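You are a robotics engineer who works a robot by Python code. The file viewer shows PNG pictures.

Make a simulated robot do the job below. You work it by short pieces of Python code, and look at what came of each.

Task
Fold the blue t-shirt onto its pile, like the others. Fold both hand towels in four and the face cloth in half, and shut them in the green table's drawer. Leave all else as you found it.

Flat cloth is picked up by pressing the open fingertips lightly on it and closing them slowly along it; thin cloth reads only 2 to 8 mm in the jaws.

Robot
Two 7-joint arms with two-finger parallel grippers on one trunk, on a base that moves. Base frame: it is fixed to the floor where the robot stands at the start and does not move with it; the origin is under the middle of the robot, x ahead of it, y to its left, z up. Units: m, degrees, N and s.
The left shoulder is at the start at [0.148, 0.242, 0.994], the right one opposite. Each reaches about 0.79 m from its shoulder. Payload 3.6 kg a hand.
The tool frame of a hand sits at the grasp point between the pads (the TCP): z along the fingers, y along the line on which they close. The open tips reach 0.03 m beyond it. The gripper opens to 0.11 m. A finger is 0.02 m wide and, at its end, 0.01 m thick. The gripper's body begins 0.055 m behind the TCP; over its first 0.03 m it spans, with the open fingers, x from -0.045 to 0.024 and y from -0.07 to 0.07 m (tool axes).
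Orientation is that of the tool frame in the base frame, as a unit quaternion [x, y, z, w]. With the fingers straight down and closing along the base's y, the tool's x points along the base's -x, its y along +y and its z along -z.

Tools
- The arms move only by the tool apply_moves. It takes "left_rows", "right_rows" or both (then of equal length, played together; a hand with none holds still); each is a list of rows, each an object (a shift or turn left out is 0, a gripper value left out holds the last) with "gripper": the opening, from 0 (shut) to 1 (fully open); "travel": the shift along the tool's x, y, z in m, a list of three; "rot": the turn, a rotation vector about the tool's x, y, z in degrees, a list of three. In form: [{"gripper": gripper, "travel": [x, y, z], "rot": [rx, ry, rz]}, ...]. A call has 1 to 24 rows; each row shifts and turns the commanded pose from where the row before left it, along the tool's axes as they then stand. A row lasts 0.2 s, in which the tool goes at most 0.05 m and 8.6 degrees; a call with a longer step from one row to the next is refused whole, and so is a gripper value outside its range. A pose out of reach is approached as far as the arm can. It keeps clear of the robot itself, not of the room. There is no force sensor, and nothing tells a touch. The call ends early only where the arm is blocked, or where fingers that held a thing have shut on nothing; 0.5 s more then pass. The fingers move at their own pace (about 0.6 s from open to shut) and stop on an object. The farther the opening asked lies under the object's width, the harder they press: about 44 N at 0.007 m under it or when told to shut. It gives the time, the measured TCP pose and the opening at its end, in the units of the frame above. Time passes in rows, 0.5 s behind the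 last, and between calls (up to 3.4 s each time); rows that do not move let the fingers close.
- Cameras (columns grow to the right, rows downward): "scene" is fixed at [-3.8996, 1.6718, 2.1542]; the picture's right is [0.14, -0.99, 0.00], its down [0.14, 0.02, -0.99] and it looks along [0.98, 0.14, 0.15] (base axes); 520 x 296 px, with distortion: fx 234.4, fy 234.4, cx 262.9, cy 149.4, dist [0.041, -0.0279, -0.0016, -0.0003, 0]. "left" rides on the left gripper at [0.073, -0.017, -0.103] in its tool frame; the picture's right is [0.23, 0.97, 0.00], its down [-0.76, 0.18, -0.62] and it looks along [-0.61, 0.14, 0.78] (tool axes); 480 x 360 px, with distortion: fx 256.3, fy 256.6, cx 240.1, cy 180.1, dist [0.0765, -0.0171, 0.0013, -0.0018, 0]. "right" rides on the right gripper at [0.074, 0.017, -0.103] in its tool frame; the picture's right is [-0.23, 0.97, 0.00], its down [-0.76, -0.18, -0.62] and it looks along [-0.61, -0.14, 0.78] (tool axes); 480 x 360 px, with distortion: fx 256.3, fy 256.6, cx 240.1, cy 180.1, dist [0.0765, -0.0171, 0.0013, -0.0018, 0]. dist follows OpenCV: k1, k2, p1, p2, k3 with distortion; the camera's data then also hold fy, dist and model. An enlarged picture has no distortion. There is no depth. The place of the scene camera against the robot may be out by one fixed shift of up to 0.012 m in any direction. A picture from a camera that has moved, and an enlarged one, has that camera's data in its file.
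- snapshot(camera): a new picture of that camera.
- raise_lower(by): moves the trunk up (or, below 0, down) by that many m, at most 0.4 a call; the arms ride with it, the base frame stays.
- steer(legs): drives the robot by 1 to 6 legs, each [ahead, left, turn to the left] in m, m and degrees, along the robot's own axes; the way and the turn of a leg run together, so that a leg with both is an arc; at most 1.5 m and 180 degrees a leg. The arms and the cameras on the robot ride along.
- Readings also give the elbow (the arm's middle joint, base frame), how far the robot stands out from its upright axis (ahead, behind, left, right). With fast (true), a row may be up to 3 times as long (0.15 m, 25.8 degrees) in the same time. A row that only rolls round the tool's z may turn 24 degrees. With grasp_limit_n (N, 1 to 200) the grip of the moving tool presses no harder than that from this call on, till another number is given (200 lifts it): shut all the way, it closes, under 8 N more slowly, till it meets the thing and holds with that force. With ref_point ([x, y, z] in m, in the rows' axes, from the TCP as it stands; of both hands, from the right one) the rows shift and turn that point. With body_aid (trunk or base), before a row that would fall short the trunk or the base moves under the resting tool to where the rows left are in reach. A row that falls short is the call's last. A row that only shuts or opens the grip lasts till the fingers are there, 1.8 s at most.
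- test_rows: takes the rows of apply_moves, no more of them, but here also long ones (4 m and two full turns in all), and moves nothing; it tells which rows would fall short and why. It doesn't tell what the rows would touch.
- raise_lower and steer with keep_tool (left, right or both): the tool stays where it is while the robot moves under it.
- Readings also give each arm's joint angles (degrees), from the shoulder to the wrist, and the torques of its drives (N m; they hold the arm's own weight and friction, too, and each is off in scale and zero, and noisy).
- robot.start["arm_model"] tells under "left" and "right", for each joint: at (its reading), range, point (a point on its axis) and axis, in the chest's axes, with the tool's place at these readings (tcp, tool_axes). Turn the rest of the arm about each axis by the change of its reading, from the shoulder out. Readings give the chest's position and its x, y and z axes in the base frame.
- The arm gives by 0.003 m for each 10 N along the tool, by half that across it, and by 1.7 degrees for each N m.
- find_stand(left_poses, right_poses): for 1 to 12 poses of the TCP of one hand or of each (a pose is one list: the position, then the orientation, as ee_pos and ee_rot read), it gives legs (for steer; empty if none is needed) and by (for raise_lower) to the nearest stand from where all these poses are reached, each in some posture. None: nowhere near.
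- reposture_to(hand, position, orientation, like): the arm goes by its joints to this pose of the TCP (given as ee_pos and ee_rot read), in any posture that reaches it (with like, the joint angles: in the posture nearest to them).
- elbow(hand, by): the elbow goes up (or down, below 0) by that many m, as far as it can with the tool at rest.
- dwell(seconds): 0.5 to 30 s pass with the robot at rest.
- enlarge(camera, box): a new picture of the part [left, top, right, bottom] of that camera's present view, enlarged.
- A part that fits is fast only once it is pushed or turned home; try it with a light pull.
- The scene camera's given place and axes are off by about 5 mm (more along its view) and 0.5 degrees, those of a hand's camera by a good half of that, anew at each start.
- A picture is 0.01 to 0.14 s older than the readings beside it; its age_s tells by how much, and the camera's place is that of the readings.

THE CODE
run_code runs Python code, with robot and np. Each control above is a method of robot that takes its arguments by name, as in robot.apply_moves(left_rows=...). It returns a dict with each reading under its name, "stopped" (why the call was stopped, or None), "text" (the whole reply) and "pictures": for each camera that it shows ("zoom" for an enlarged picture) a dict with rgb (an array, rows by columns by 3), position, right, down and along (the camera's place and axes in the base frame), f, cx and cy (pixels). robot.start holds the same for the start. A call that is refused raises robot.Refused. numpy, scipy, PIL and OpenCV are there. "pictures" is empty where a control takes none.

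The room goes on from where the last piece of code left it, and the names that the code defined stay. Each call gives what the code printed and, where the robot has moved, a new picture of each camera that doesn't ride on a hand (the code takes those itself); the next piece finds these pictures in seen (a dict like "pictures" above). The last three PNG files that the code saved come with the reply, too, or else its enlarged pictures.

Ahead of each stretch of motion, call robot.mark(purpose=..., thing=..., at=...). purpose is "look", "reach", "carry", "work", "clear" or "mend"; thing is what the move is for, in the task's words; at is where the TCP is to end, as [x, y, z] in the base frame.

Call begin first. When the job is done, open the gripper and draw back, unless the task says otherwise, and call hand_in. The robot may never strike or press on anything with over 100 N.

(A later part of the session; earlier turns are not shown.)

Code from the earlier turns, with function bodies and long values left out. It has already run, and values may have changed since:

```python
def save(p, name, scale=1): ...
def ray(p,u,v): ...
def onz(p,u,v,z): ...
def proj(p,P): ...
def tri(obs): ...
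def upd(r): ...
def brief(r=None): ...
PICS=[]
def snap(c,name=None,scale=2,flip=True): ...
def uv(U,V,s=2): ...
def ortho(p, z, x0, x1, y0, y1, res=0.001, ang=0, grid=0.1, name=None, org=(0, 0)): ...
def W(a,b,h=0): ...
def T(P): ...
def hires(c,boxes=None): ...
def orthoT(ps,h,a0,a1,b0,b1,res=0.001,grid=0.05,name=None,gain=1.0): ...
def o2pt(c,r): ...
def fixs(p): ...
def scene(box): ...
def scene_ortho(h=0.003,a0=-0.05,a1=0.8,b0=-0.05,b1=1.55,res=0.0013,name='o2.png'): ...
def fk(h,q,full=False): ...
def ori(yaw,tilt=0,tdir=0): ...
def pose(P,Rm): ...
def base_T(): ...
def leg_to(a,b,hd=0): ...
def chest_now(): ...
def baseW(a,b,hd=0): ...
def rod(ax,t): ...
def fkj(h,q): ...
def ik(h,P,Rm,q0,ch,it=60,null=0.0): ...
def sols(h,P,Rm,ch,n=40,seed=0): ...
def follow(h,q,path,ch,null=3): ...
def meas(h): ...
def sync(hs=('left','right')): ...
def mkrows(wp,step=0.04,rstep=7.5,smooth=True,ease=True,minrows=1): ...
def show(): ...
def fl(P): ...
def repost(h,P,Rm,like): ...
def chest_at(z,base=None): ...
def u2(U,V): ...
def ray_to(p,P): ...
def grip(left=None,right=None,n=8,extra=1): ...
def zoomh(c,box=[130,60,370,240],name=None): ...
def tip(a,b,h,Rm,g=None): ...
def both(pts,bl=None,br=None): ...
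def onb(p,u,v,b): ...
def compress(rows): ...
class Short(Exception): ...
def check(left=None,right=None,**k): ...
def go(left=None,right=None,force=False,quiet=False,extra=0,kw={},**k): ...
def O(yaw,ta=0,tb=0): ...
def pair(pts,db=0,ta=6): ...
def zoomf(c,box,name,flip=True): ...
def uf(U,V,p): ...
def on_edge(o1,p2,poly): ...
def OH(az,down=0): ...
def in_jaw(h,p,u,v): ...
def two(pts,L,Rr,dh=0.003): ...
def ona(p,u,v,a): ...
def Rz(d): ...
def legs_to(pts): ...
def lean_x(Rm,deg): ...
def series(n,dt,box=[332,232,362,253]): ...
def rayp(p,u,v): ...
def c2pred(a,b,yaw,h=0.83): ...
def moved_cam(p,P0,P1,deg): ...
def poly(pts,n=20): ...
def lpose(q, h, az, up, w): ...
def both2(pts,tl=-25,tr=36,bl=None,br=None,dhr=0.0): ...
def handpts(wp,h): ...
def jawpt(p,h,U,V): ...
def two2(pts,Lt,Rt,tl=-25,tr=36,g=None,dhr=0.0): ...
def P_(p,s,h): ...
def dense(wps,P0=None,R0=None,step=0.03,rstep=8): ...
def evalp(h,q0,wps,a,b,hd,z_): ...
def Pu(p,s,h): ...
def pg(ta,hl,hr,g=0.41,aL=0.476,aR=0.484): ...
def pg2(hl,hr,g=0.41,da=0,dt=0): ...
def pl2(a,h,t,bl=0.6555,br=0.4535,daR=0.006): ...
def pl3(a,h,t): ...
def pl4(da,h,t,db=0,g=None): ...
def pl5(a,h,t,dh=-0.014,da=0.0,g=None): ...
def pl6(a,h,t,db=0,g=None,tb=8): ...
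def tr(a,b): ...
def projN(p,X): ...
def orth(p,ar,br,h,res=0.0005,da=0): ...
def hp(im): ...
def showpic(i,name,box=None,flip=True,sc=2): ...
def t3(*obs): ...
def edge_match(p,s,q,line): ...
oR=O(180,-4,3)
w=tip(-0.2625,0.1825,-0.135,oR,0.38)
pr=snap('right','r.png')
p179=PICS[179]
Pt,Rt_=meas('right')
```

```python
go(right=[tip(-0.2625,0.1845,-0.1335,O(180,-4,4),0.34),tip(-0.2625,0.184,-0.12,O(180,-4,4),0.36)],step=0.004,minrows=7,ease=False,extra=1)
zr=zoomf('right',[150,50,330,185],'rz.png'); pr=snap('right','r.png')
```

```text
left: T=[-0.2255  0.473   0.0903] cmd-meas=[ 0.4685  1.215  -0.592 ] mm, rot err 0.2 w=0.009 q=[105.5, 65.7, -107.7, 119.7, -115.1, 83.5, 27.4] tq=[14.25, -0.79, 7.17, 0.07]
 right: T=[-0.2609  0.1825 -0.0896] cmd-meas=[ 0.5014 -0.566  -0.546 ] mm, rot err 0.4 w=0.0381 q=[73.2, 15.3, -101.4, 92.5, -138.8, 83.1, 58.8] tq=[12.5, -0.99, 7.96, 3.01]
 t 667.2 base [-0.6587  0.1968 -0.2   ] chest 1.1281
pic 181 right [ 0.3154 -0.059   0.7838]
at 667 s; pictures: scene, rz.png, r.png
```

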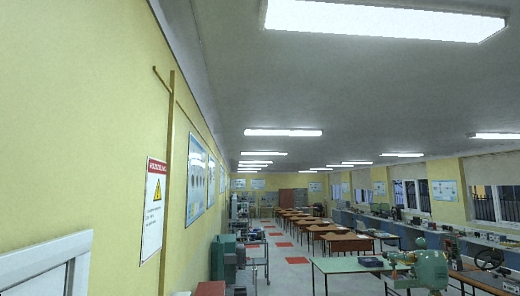

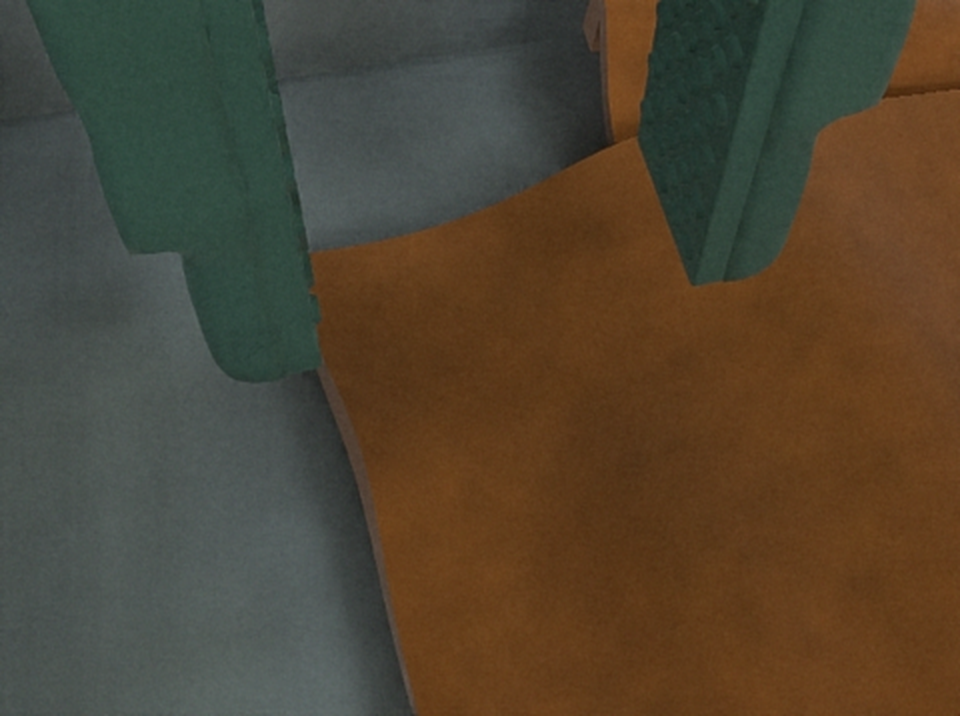

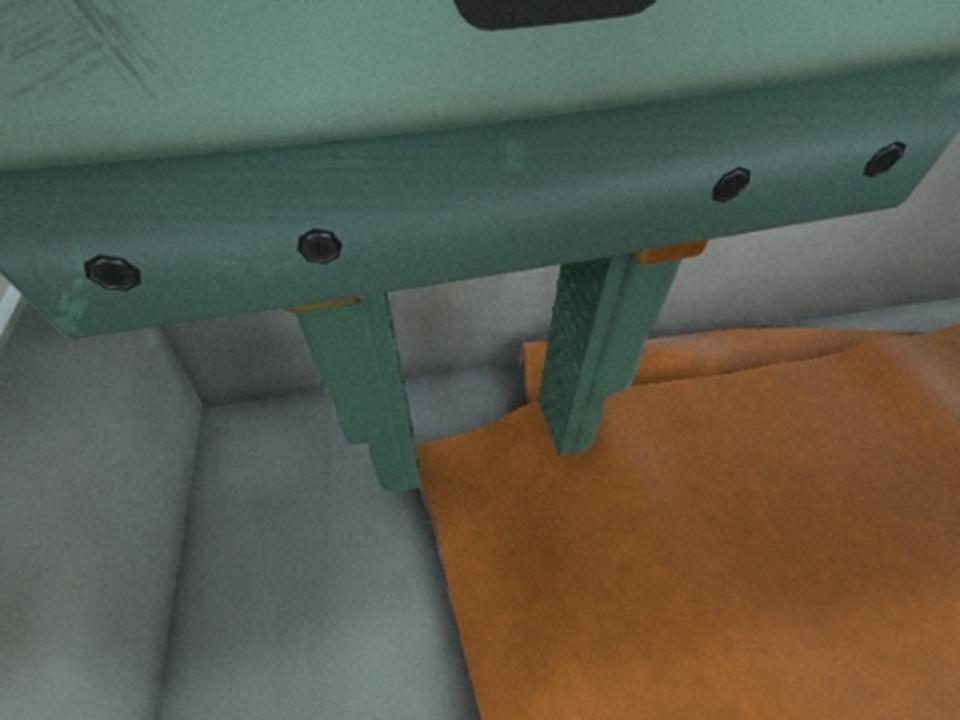

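```python
Pt,Rt_=meas('right')
for s in [(75,338),(900,207)]:
    o,d=ray(pr,*uf(*s,pr)); o=Rt_.inv().apply(o-Pt); d=Rt_.inv().apply(d)
    print(s,(o+d*(-0.055-o[2])/d[2]).round(4),(o+d*(0.024-o[0])/d[0]).round(4))
for s,h in [((421,487),-0.134),((447,570),-0.134),((535,403),-0.13),((203,406),-0.138)]: print(s,P_(pr,s,h).round(4))
for s in [(0,335),(20,300)]: print([onb(pr,*uf(*s,pr),b).round(3) for b in (0.098,0.100,0.102)])
for s in [(292,352),(300,500),(312,718)]: print([onb(p179,*uf(*s,p179),b).round(3) for b in (0.100,)])
```

```text
(75, 338) [ 0.0227  0.055  -0.055 ] [ 0.024   0.0541 -0.0563]
(900, 207) [ 0.0232 -0.0565 -0.055 ] [ 0.024  -0.0554 -0.0557]
(421, 487) [-0.2591  0.1659 -0.134 ]
(447, 570) [-0.2336  0.169  -0.134 ]
(535, 403) [-0.2805  0.2083 -0.13  ]
(203, 406) [-0.3066  0.0995 -0.138 ]
[array([-0.26 ,  0.098, -0.061]), array([-0.258,  0.1  , -0.058]), array([-0.255,  0.102, -0.056])]
[array([-0.27 ,  0.098, -0.061]), array([-0.267,  0.1  , -0.058]), array([-0.263,  0.102, -0.056])]
[array([-0.306,  0.1  , -0.058])]
[array([-0.243,  0.1  , -0.062])]
[array([-0.178,  0.1  , -0.072])]
at 667 s; pictures: none, as the robot has not moved
```

```python
oR=O(180,-3,6)
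go(right=[tip(-0.2595,0.1765,-0.124,oR,0.30),tip(-0.2595,0.176,-0.1385,oR,0.30)],step=0.006,minrows=5,extra=1)
zr=zoomf('right',[150,50,330,185],'rz.png')
```

```text
left: T=[-0.2255  0.473   0.0903] cmd-meas=[ 0.4685  1.215  -0.592 ] mm, rot err 0.2 w=0.009 q=[105.5, 65.7, -107.7, 119.7, -115.1, 83.5, 27.4] tq=[14.26, -1.27, 7.37, -0.13]
 right: T=[-0.2581  0.1732 -0.1081] cmd-meas=[ 0.1676 -0.337  -0.6052] mm, rot err 0.4 w=0.032 q=[70.6, 17.3, -101.1, 91.7, -140.0, 78.7, 58.2] tq=[11.94, -0.48, 7.52, 3.04]
 t 668.7 base [-0.6587  0.1968 -0.2   ] chest 1.1281
at 669 s; pictures: scene, rz.png
```

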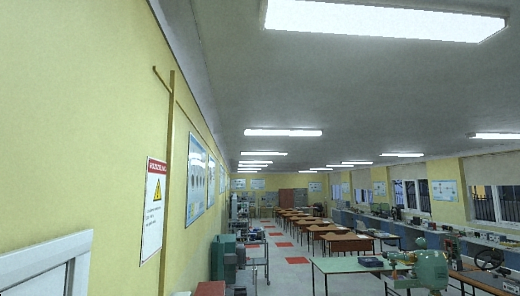

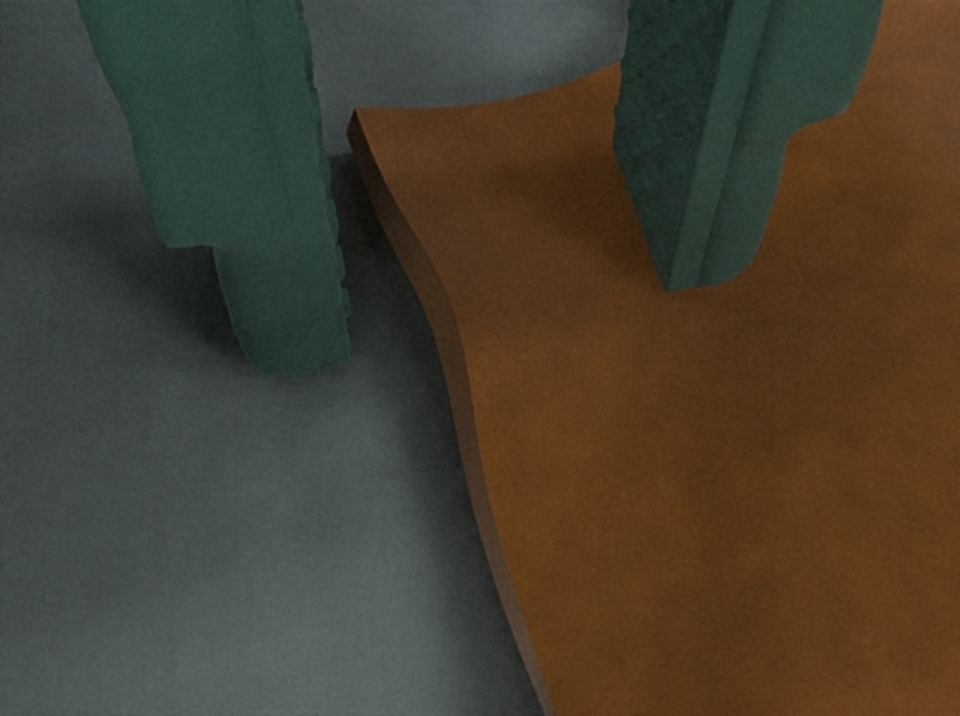

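```python
go(right=[tip(-0.2595,0.176,-0.1415,oR,0.30)],minrows=2,ease=False)
go(right=[tip(-0.2595,0.190,-0.1405,O(180,-3,12),0)],minrows=9,ease=False,extra=2)
zr=zoomf('right',[150,70,330,205],'rz.png')
```

```text
left: T=[-0.2259  0.4729  0.0904] cmd-meas=[ 0.9053  1.3107 -0.692 ] mm, rot err 0.2 w=0.009 q=[105.5, 65.7, -107.7, 119.7, -115.1, 83.4, 27.4] tq=[14.17, -1.24, 7.01, 0.11]
 right: T=[-0.2581  0.1733 -0.1083] cmd-meas=[ 0.143  -0.434  -3.4052] mm, rot err 0.2 w=0.0322 q=[70.6, 17.2, -101.1, 91.4, -140.0, 78.8, 58.2] tq=[10.54, -0.25, 5.88, 1.39]
 t 669.4 base [-0.6587  0.1968 -0.2   ] chest 1.1283
 left: T=[-0.2257  0.473   0.0904] cmd-meas=[ 0.6624  1.1659 -0.692 ] mm, rot err 0.2 w=0.009 q=[105.5, 65.7, -107.7, 119.7, -115.1, 83.5, 27.4] tq=[14.5, -0.81, 7.33, 0.08]
 right: T=[-0.2576  0.1834 -0.109 ] cmd-meas=[-0.3466  0.3807 -2.1958] mm, rot err 0.1 w=0.0029 q=[68.0, 19.0, -98.3, 92.0, -139.0, 73.5, 57.4] tq=[10.53, -1.01, 7.13, 2.97]
 t 671.7 base [-0.6587  0.1968 -0.2   ] chest 1.1281
at 672 s; pictures: scene, rz.png
```

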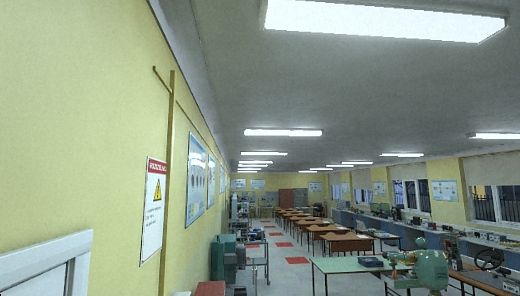

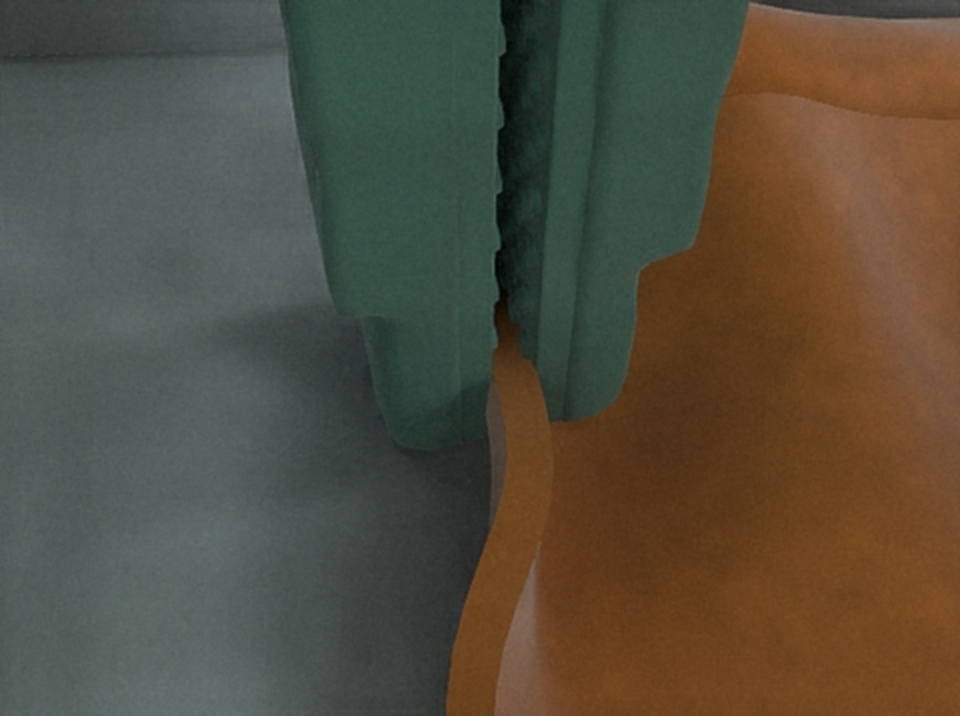

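```python
Rw=[tip(-0.262,0.198,-0.116,O(180,-6,12),None),tip(-0.275,0.222,-0.108,O(180,-13,14),None),tip(-0.282,0.232,-0.112,O(180,-17,16),None)]
Lw=[tip(-0.225,0.474,0.068,O(-182,0,-8),None),tip(-0.226,0.482,0.085,O(-182,0,-8),None),tip(-0.227,0.486,0.093,O(-182,0,-8),None)]
P,Rm=Rw[-1][:2]; print([T(P+Rm.apply([-0.045,y,-0.055])).round(3) for y in(-0.056,0.056)],handpts(Rw[-1],'right'))
go(left=Lw,right=Rw,step=0.012)
pl=snap('left','l.png'); pr=snap('right','r.png'); zl=zoomf('left',[280,20,480,170],'lz.png')
```

```text
[array([-0.3  ,  0.26 , -0.006]), array([-0.3  ,  0.152, -0.037])] {'cam': array([-0.172,  0.187, -0.015]), 'body_minh': np.float64(-0.06), 'body_b': (np.float64(0.131), np.float64(0.279))}
 left: T=[-0.2266  0.4894  0.1232] cmd-meas=[-0.4387  0.7436 -0.492 ] mm, rot err 0.1 w=0.009 q=[109.9, 69.1, -106.1, 120.4, -113.1, 89.2, 22.2] tq=[13.39, -1.58, 7.28, -0.38]
 right: T=[-0.2734  0.2242 -0.0844] cmd-meas=[ 0.2209 -0.1383 -0.0222] mm, rot err 0.2 w=0.0027 q=[68.4, 13.0, -93.9, 84.0, -122.0, 78.6, 43.9] tq=[12.45, -1.94, 8.14, 3.8]
 t 673.7 base [-0.6587  0.1968 -0.2   ] chest 1.1279
pic 182 left [0.253  0.2982 1.0012]
pic 183 right [ 0.3149 -0.0296  0.7623]
at 674 s; pictures: scene, l.png, r.png, lz.png
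```

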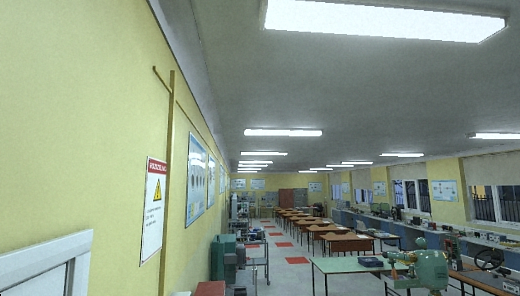

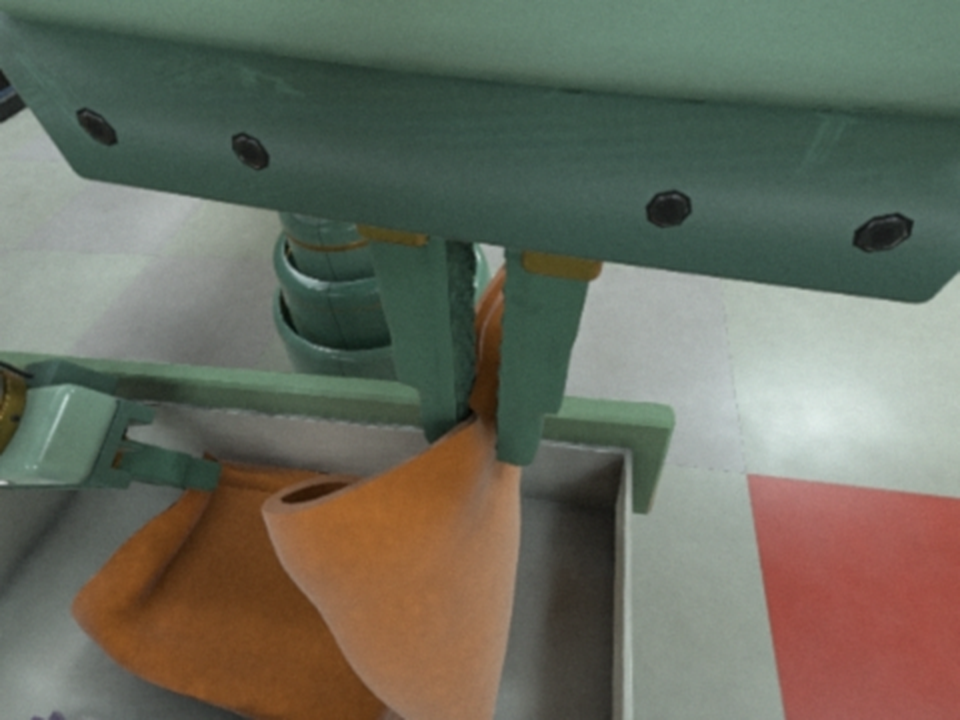

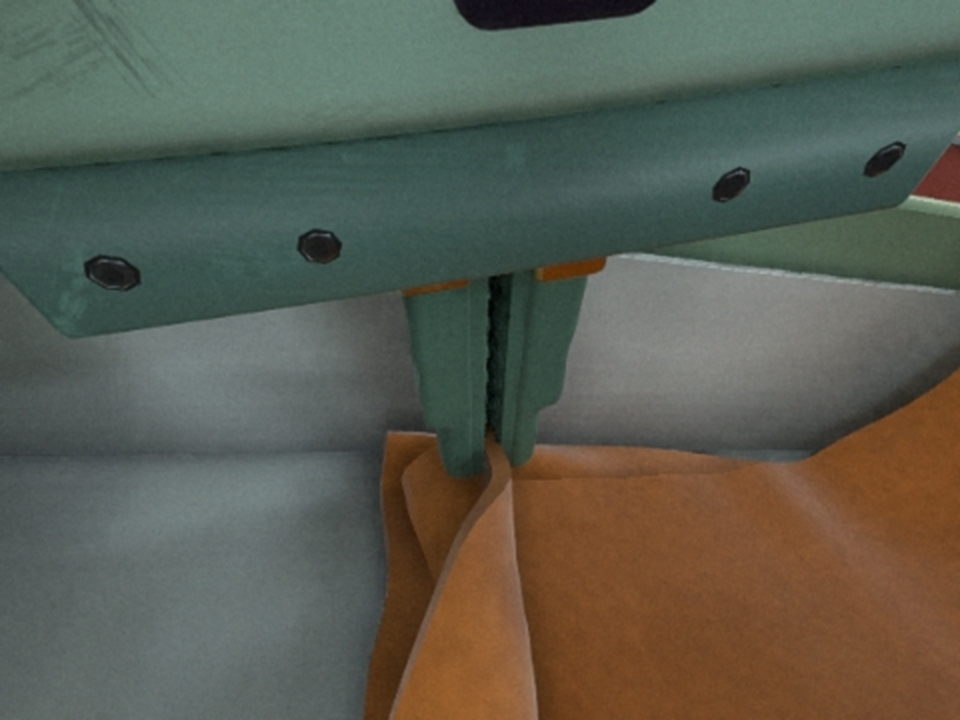

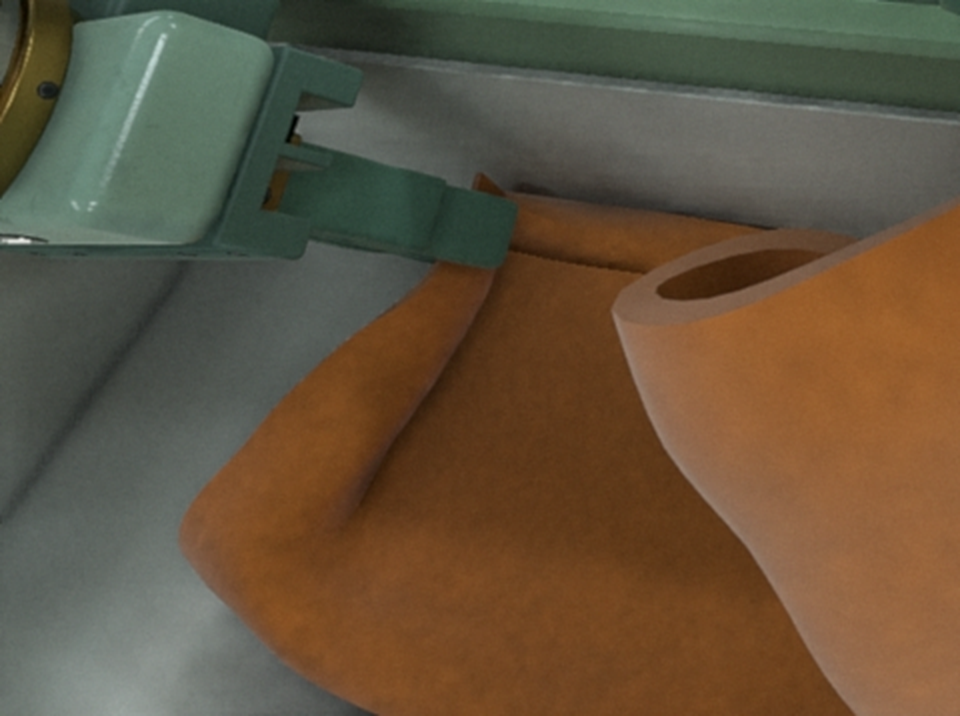

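```python
print('L4',P_(pr,(388,432),-0.127).round(3),'loop',P_(pr,(405,480),-0.126).round(3))
Rw=[tip(-0.283,0.229,-0.098,O(180,-17,20),None)]
Lw=[tip(-0.228,0.505,0.115,O(-182,0,-10),None)]
go(left=Lw,right=Rw,step=0.008)
pl=snap('left','l0.png'); pr=snap('right','r.png'); zl=zoomf('left',[260,0,480,165],'lz.png'); ps=scene([378,255,418,285]); save(ps,'s.png',2)
```

```text
L4 [-0.302  0.208 -0.127] loop [-0.28   0.212 -0.126]
 left: T=[-0.2279  0.509   0.1447] cmd-meas=[-0.0878  1.2498 -0.1558] mm, rot err 0.2 w=0.009 q=[112.3, 73.0, -104.8, 119.4, -110.2, 92.4, 15.4] tq=[13.63, -1.47, 7.17, -0.56]
 right: T=[-0.274   0.2196 -0.0709] cmd-meas=[-0.2323 -0.4362 -0.141 ] mm, rot err 0.2 w=0.0027 q=[68.0, 16.3, -91.8, 87.9, -120.6, 77.0, 43.0] tq=[12.65, -2.1, 7.69, 3.32]
 t 675.1 base [-0.6587  0.1968 -0.2   ] chest 1.1279
pic 184 left [0.2466 0.3201 1.0214]
pic 185 right [ 0.3168 -0.0385  0.7731]
at 675 s; pictures: scene, r.png, lz.png, s.png
```

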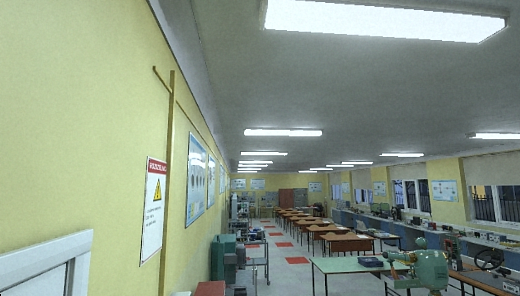

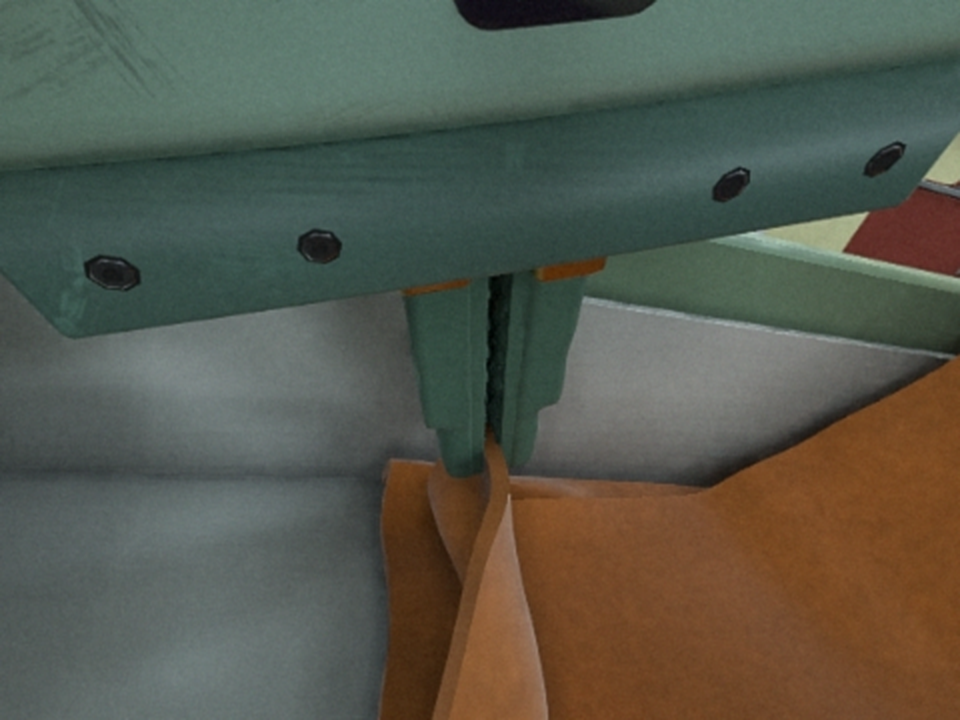

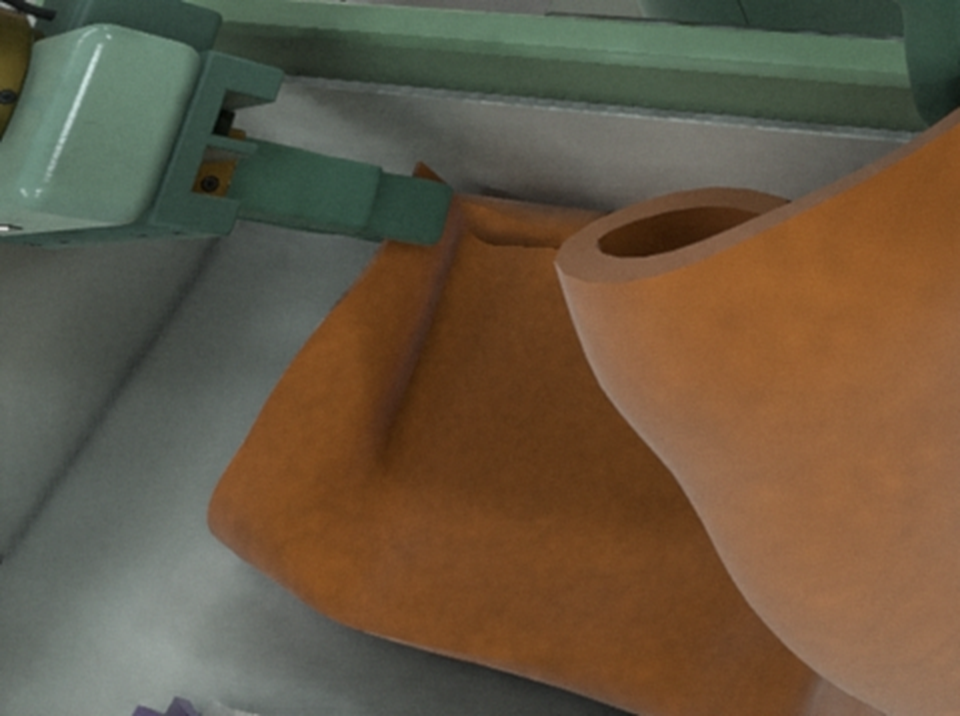

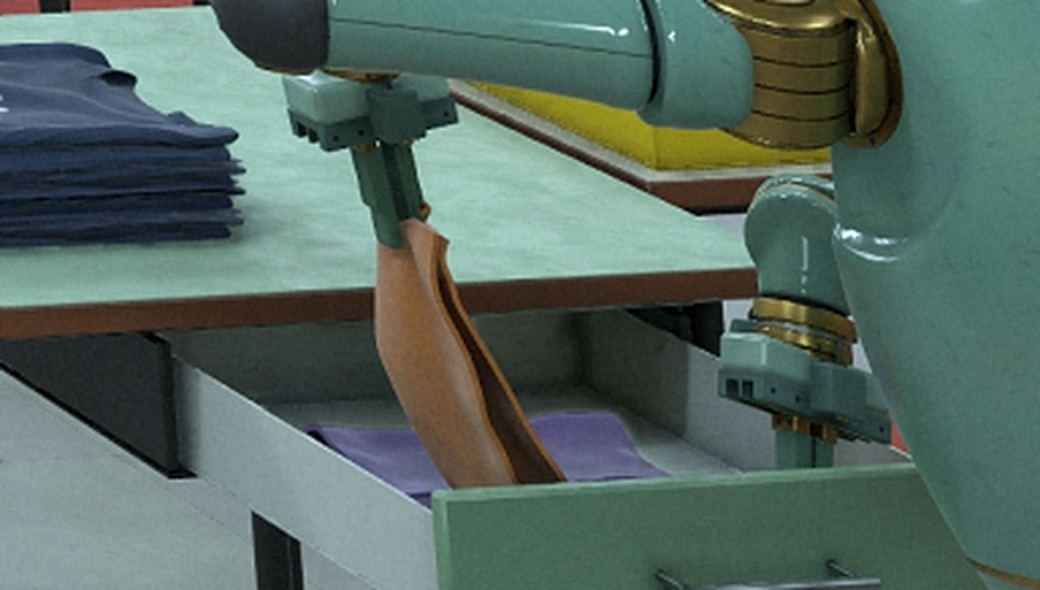

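```python
Rw=[tip(-0.284,0.233,-0.083,O(180,-17,24),None)]
Lw=[tip(-0.232,0.56,0.115,O(-182,0,-18),None)]
go(left=Lw,right=Rw,step=0.008)
pl=snap('left','l0.png'); pr=snap('right','r.png'); zl=zoomf('left',[240,0,480,180],'lz.png'); ps=scene([378,255,418,285]); save(ps,'s.png',2)
```

```text
left: T=[-0.2324  0.5682  0.1433] cmd-meas=[0.4239 1.0948 0.2317] mm, rot err 0.2 w=0.0066 q=[110.6, 82.5, -103.6, 112.2, -102.0, 91.3, -1.8] tq=[11.3, -1.9, 7.67, -0.23]
 right: T=[-0.2752  0.2215 -0.0562] cmd-meas=[-0.0492 -0.1395 -0.5912] mm, rot err 0.1 w=0.0027 q=[67.4, 18.6, -89.6, 90.9, -119.1, 75.4, 42.3] tq=[12.38, -1.77, 8.61, 3.29]
 t 677.4 base [-0.6587  0.1968 -0.2   ] chest 1.1279
pic 186 left [0.2243 0.3893 1.015 ]
pic 187 right [ 0.3162 -0.0413  0.7846]
at 678 s; pictures: scene, r.png, lz.png, s.png
```

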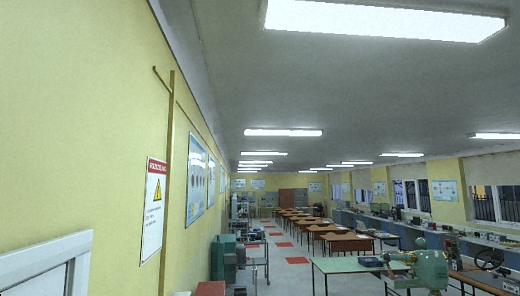

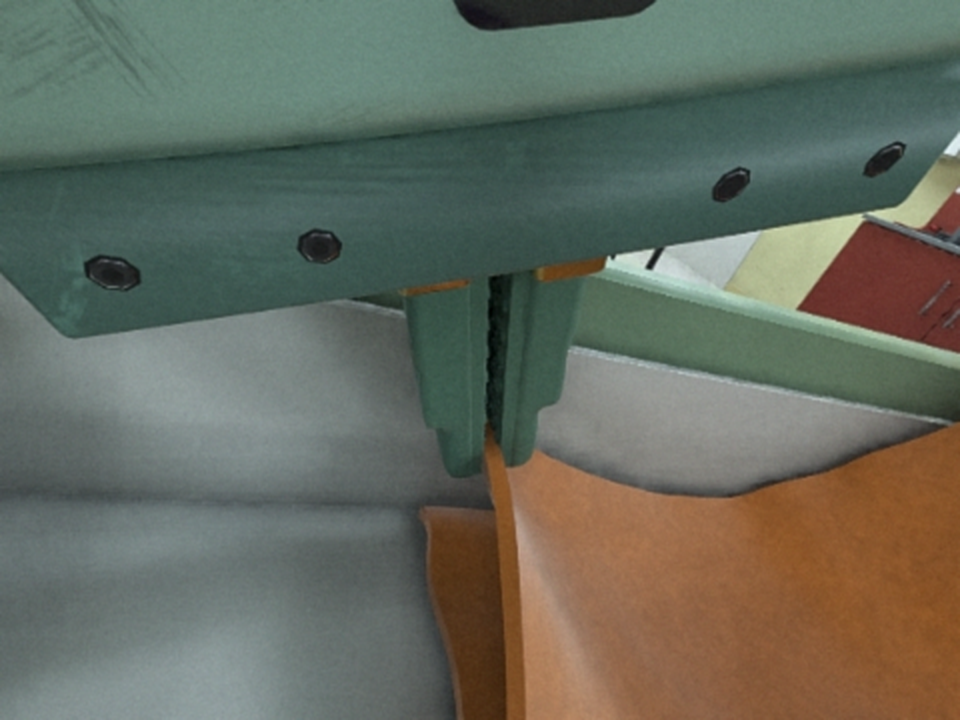

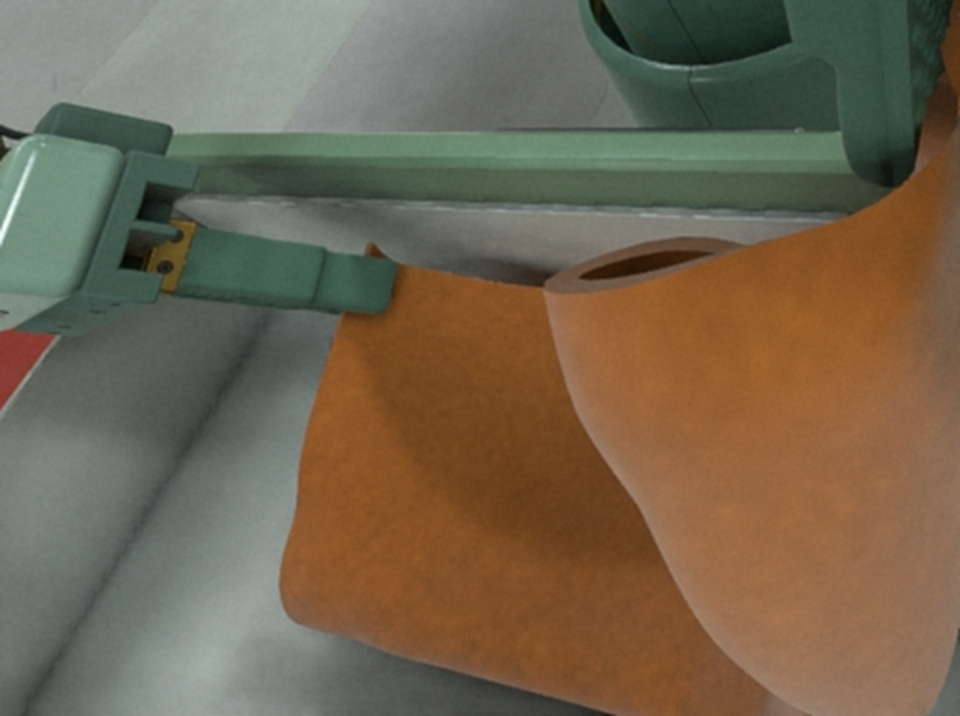

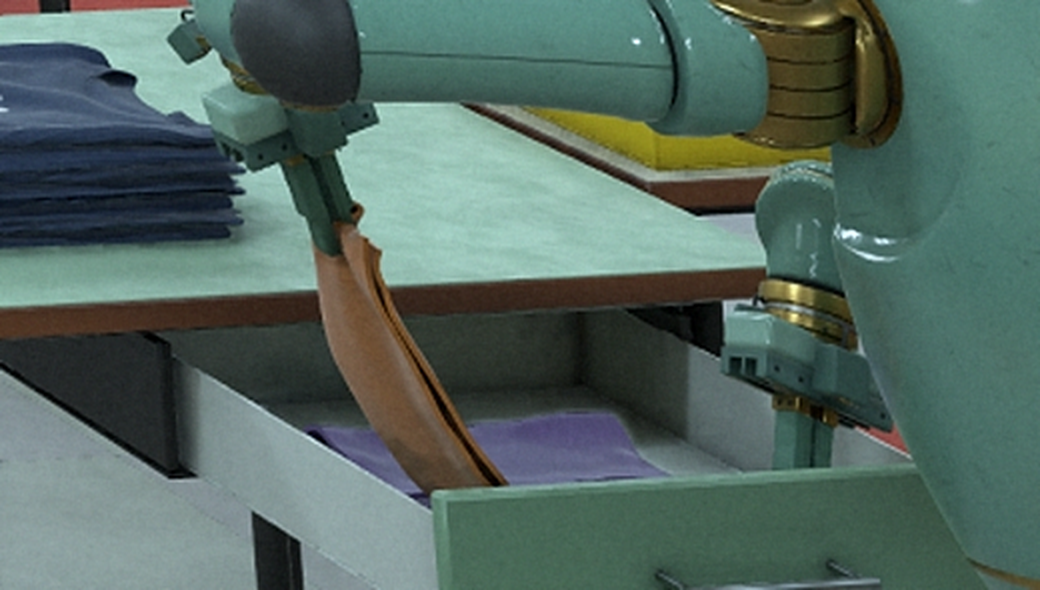

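```python
c4=P_(pr,(422,509),-0.129); e4=P_(pr,(459,718),-0.134); print(c4.round(3),e4.round(3), P_(zl,(292,620),-0.125).round(3))
bb=c4[1]+0.024
Rw=[tip(-0.284,bb-0.004,-0.105,O(180,-16,23),None),tip(-0.284,bb,-0.124,O(180,-15,20),None)]
Lw=[tip(-0.232,0.56,0.112,O(-182,0,-18),None),tip(-0.232,0.558,0.107,O(-182,0,-18),None)]
P,Rm=Rw[-1][:2]; print([T(P+Rm.apply([x,y,-0.055])).round(3) for x in(-0.045,0.024) for y in(-0.056,0.056)],handpts(Rw[-1],'right'))
go(left=Lw,right=Rw,step=0.01)
pl=snap('left','l0.png'); pr=snap('right','r.png'); zl=zoomf('left',[240,0,480,180],'lz.png')
```

```text
[-0.298  0.231 -0.129] [-0.236  0.234 -0.134] [-0.174  0.223 -0.125]
[array([-0.305,  0.275, -0.017]), array([-0.305,  0.17 , -0.055]), array([-0.239,  0.281, -0.034]), array([-0.239,  0.176, -0.072])] {'cam': array([-0.178,  0.201, -0.027]), 'body_minh': np.float64(-0.077), 'body_b': (np.float64(0.147), np.float64(0.294))}
 left: T=[-0.2317  0.5665  0.1363] cmd-meas=[-0.299   0.7219 -0.7683] mm, rot err 0.3 w=0.0066 q=[109.6, 82.2, -103.8, 112.2, -102.0, 89.8, -1.2] tq=[12.25, -1.57, 7.79, -0.2]
 right: T=[-0.2767  0.2449 -0.096 ] cmd-meas=[ 0.4539 -0.1281 -0.7698] mm, rot err 0.3 w=0.0027 q=[65.3, 11.7, -92.6, 82.5, -123.4, 73.4, 44.9] tq=[11.67, -2.47, 8.03, 3.23]
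 t 679.2 base [-0.6587  0.1968 -0.2   ] chest 1.1279
pic 188 left [0.2253 0.3878 1.0077]
pic 189 right [ 0.306  -0.0169  0.7508]
at 680 s; pictures: scene, l0.png, r.png, lz.png
```

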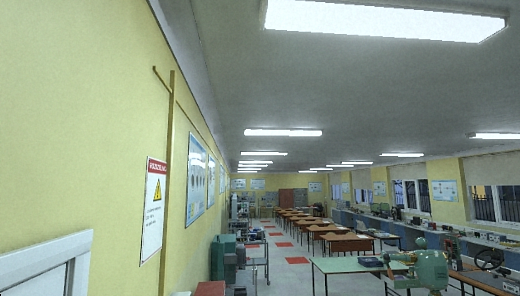

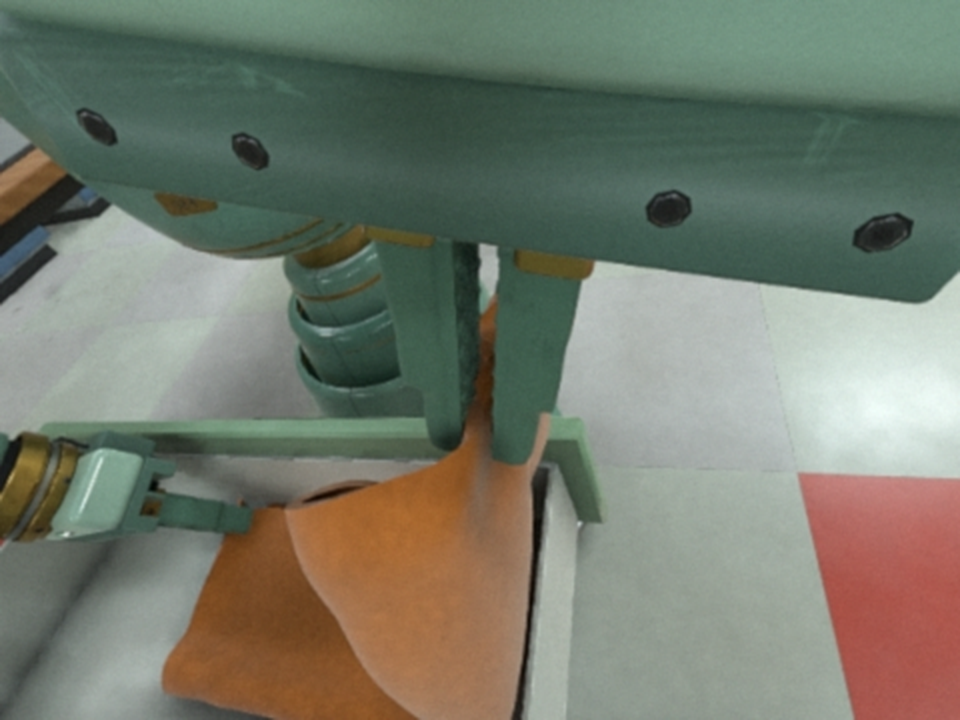

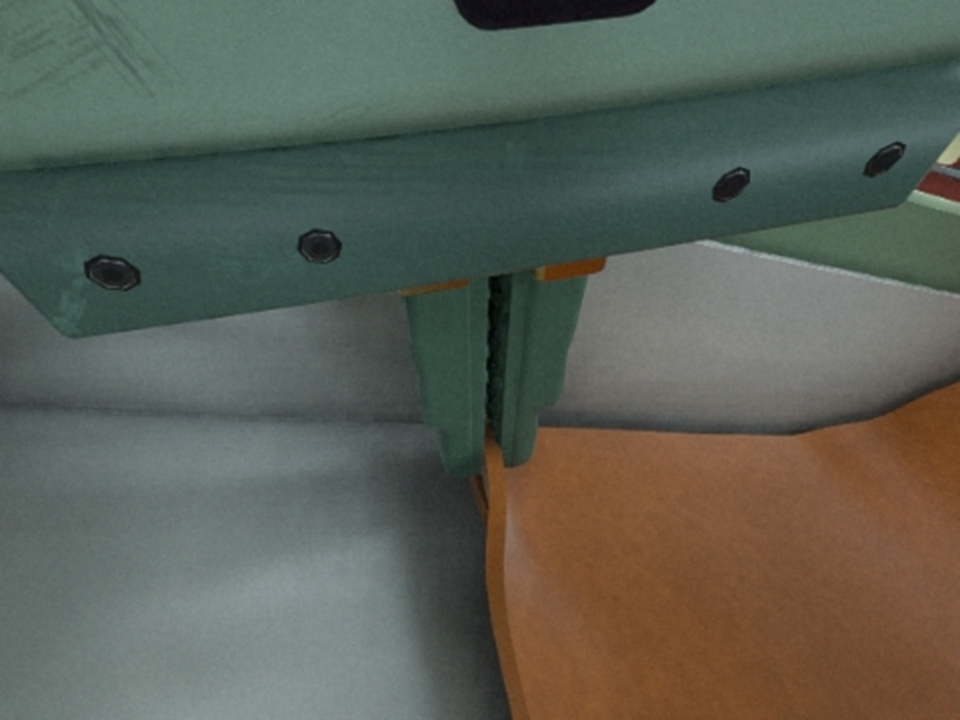

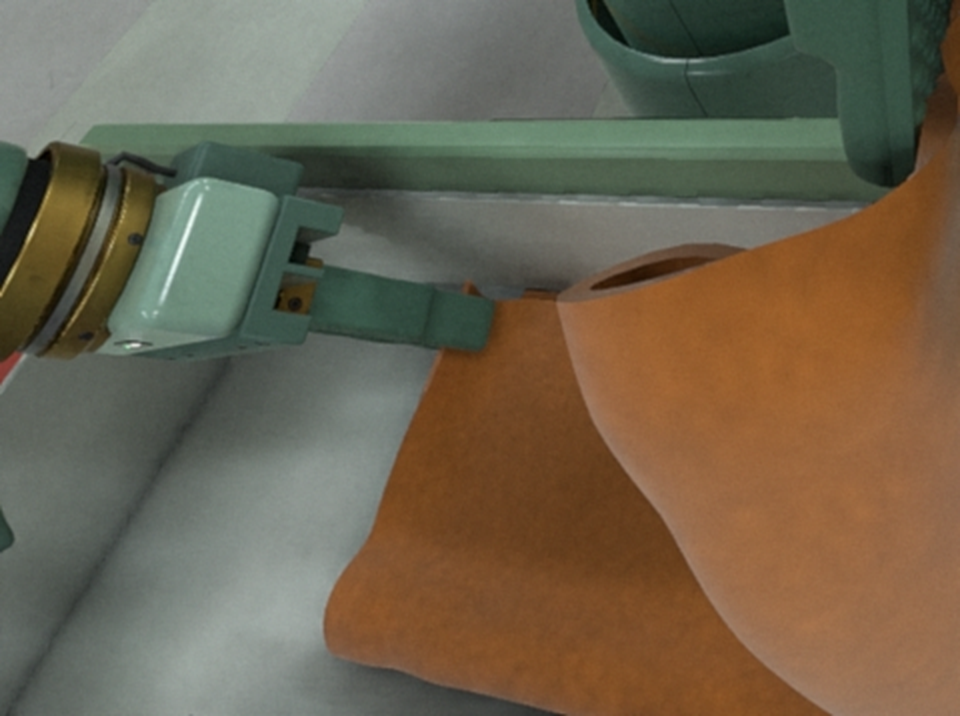

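```python
print(P_(pr,(473,478),-0.134).round(3),P_(pr,(486,510),-0.134).round(3),P_(zl,(330,655),-0.128).round(3))
zr=zoomf('right',[190,70,290,145],'rz.png')
print(jawpt(pr,'right',487,425))
```

```text
[-0.279  0.254 -0.134] [-0.267  0.256 -0.134] [-0.166  0.252 -0.128]
[0.0068 0.     0.0119]
at 680 s; pictures: rz.png
```

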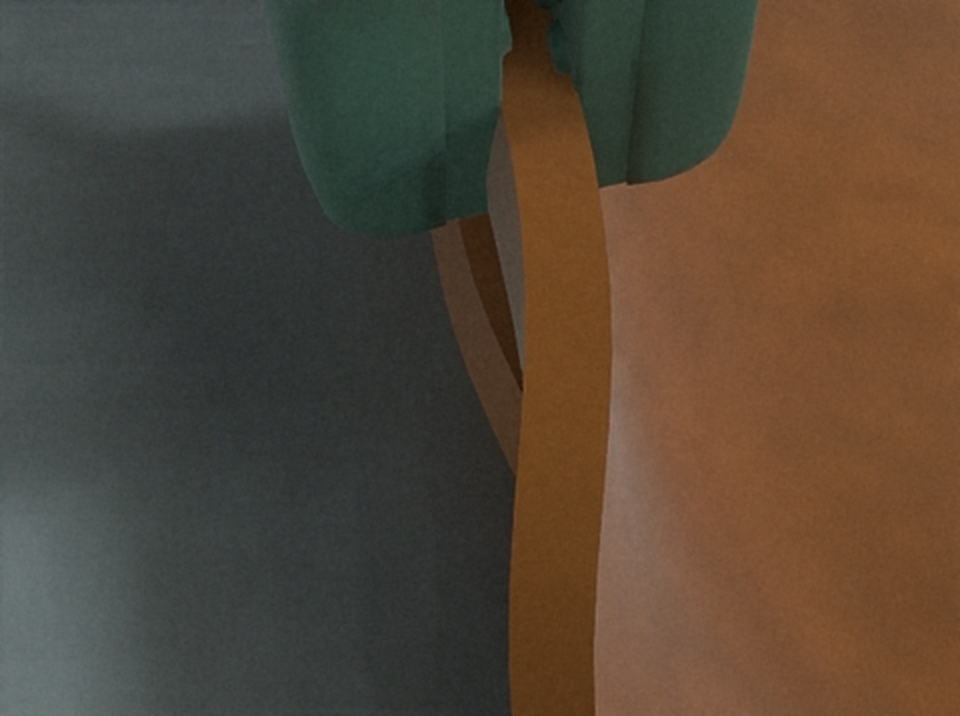

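```python
go(left=[tip(-0.232,0.535,0.075,O(-182,0,-12),None)],right=[tip(-0.282,0.255,-0.125,O(180,-16,19),None)],step=0.012,quiet=True)
robot.mark(purpose='clear',thing='orange hand towel',at=fl(W(-0.23,0.08,0.03)))
go(right=[tip(-0.281,0.247,-0.124,O(180,-16,16),0.16)],minrows=3,ease=False,quiet=True)
Rw=[tip(-0.280,0.225,-0.123,O(180,-16,10),0.16),tip(-0.272,0.205,-0.105,O(180,-14,7),0.16),tip(-0.245,0.17,-0.04,O(178,-4,6),0.2),tip(-0.225,0.10,0.0,O(172,4,8),0.2)]
go(right=Rw,step=0.025)
pr=snap('right','r.png'); pl=snap('left','l.png'); ps=scene([385,255,405,275]); save(ps,'s.png',2)
```

```text
left: T=[-0.2323  0.5403  0.1045] cmd-meas=[ 0.2611  0.9538 -0.1556] mm, rot err 0.3 w=0.0066 q=[109.9, 77.3, -109.8, 116.5, -108.5, 84.4, 10.5] tq=[12.96, -1.95, 7.43, 0.0]
 right: T=[-0.2274  0.0955  0.0301] cmd-meas=[ 0.3277  0.3289 -0.4643] mm, rot err 0.3 w=0.023 q=[86.0, 36.4, -96.6, 115.7, -136.7, 86.3, 65.1] tq=[12.35, 0.79, 8.6, 1.91]
 t 685.2 base [-0.6587  0.1968 -0.2   ] chest 1.1281
pic 190 right [ 0.3563 -0.1566  0.9103]
pic 191 left [0.2333 0.3525 0.9802]
at 685 s; pictures: scene, r.png, l.png, s.png
```

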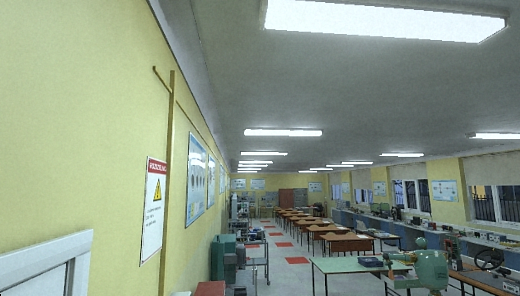

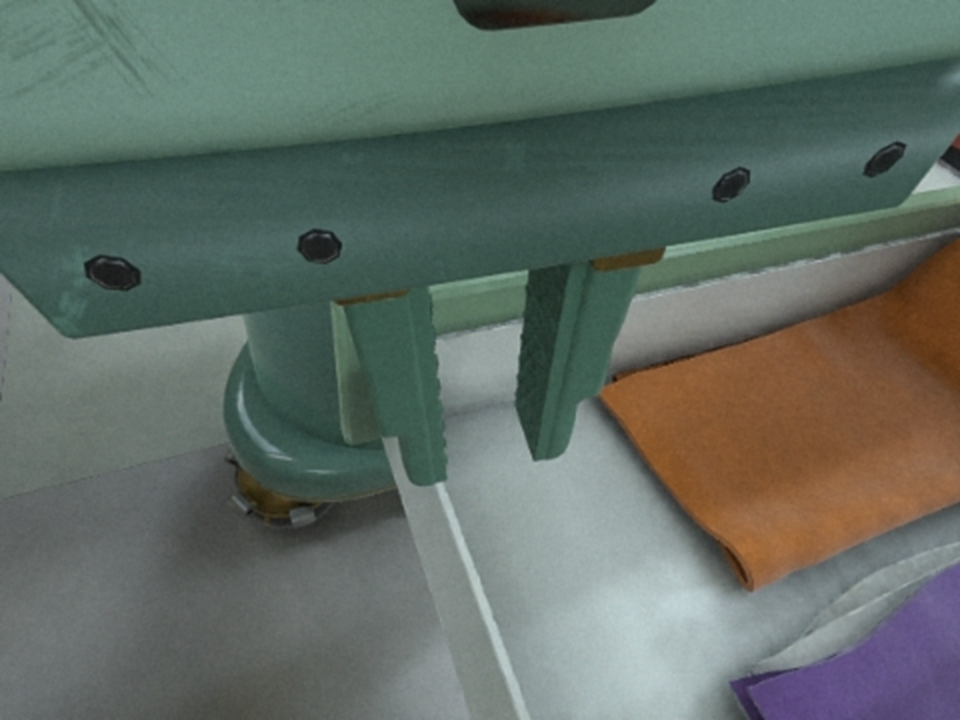

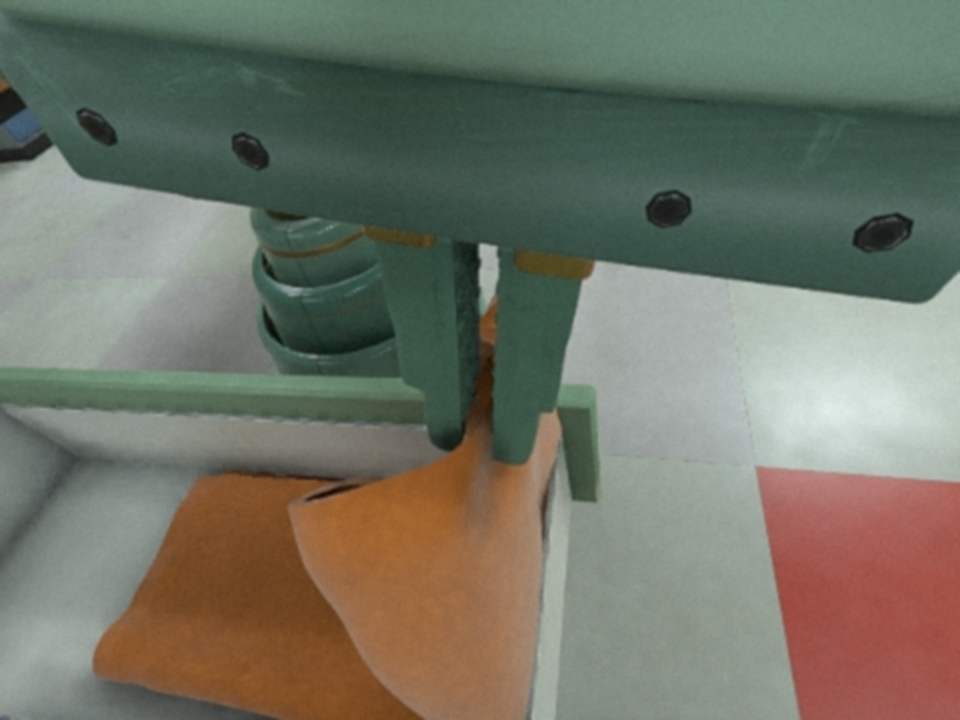

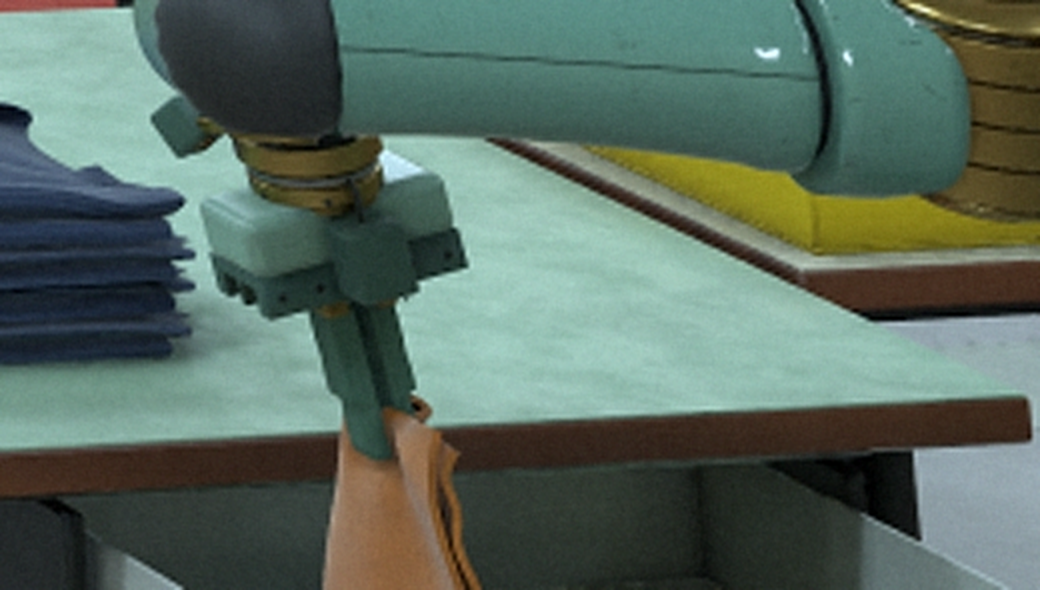

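```python
for nm,s,h in [('L3',(600,394),-0.128),('L4',(613,380),-0.13),('crease end',(751,588),-0.13),('crease',(950,507),-0.128),('edge',(890,291),-0.122)]: print(nm,P_(pr,s,h).round(3))
for nm,s,h in [('L3',(198,478),-0.128),('crease end',(96,670),-0.128),('crease',(270,716),-0.125)]: print('left',nm,P_(pl,s,h).round(3))
zl=zoomf('left',[180,60,350,230],'lz.png')
print('corners',[np.round(onb(ps,*u2(*s),b),3) for s in [(440,430),(458,452)] for b in (0.50,0.52)])
print('crease end held',t3((pl,(291,505)),(ps,(0,0))) if False else tri([(pl,*uf(291,505,pl)),(ps,*u2(428,405))]))
print(T(tri([(pl,*uf(291,505,pl)),(ps,*u2(428,405))])[0]))
```

```text
L3 [-0.292  0.232 -0.128]
L4 [-0.3    0.248 -0.13 ]
crease end [-0.165  0.25  -0.13 ]
crease [-0.163  0.401 -0.128]
edge [-0.313  0.518 -0.122]
left L3 [-0.301  0.241 -0.128]
left crease end [-0.169  0.25  -0.128]
left crease [-0.165  0.383 -0.125]
corners [array([-0.224,  0.5  ,  0.079]), array([-0.254,  0.52 ,  0.09 ]), array([-0.238,  0.5  ,  0.072]), array([-0.268,  0.52 ,  0.083])]
crease end held (array([0.2109, 0.2592, 0.8625]), [0.0010762335450821136, 0.0010762335450820607])
[-0.2038  0.4912  0.0845]
at 685 s; pictures: lz.png
```

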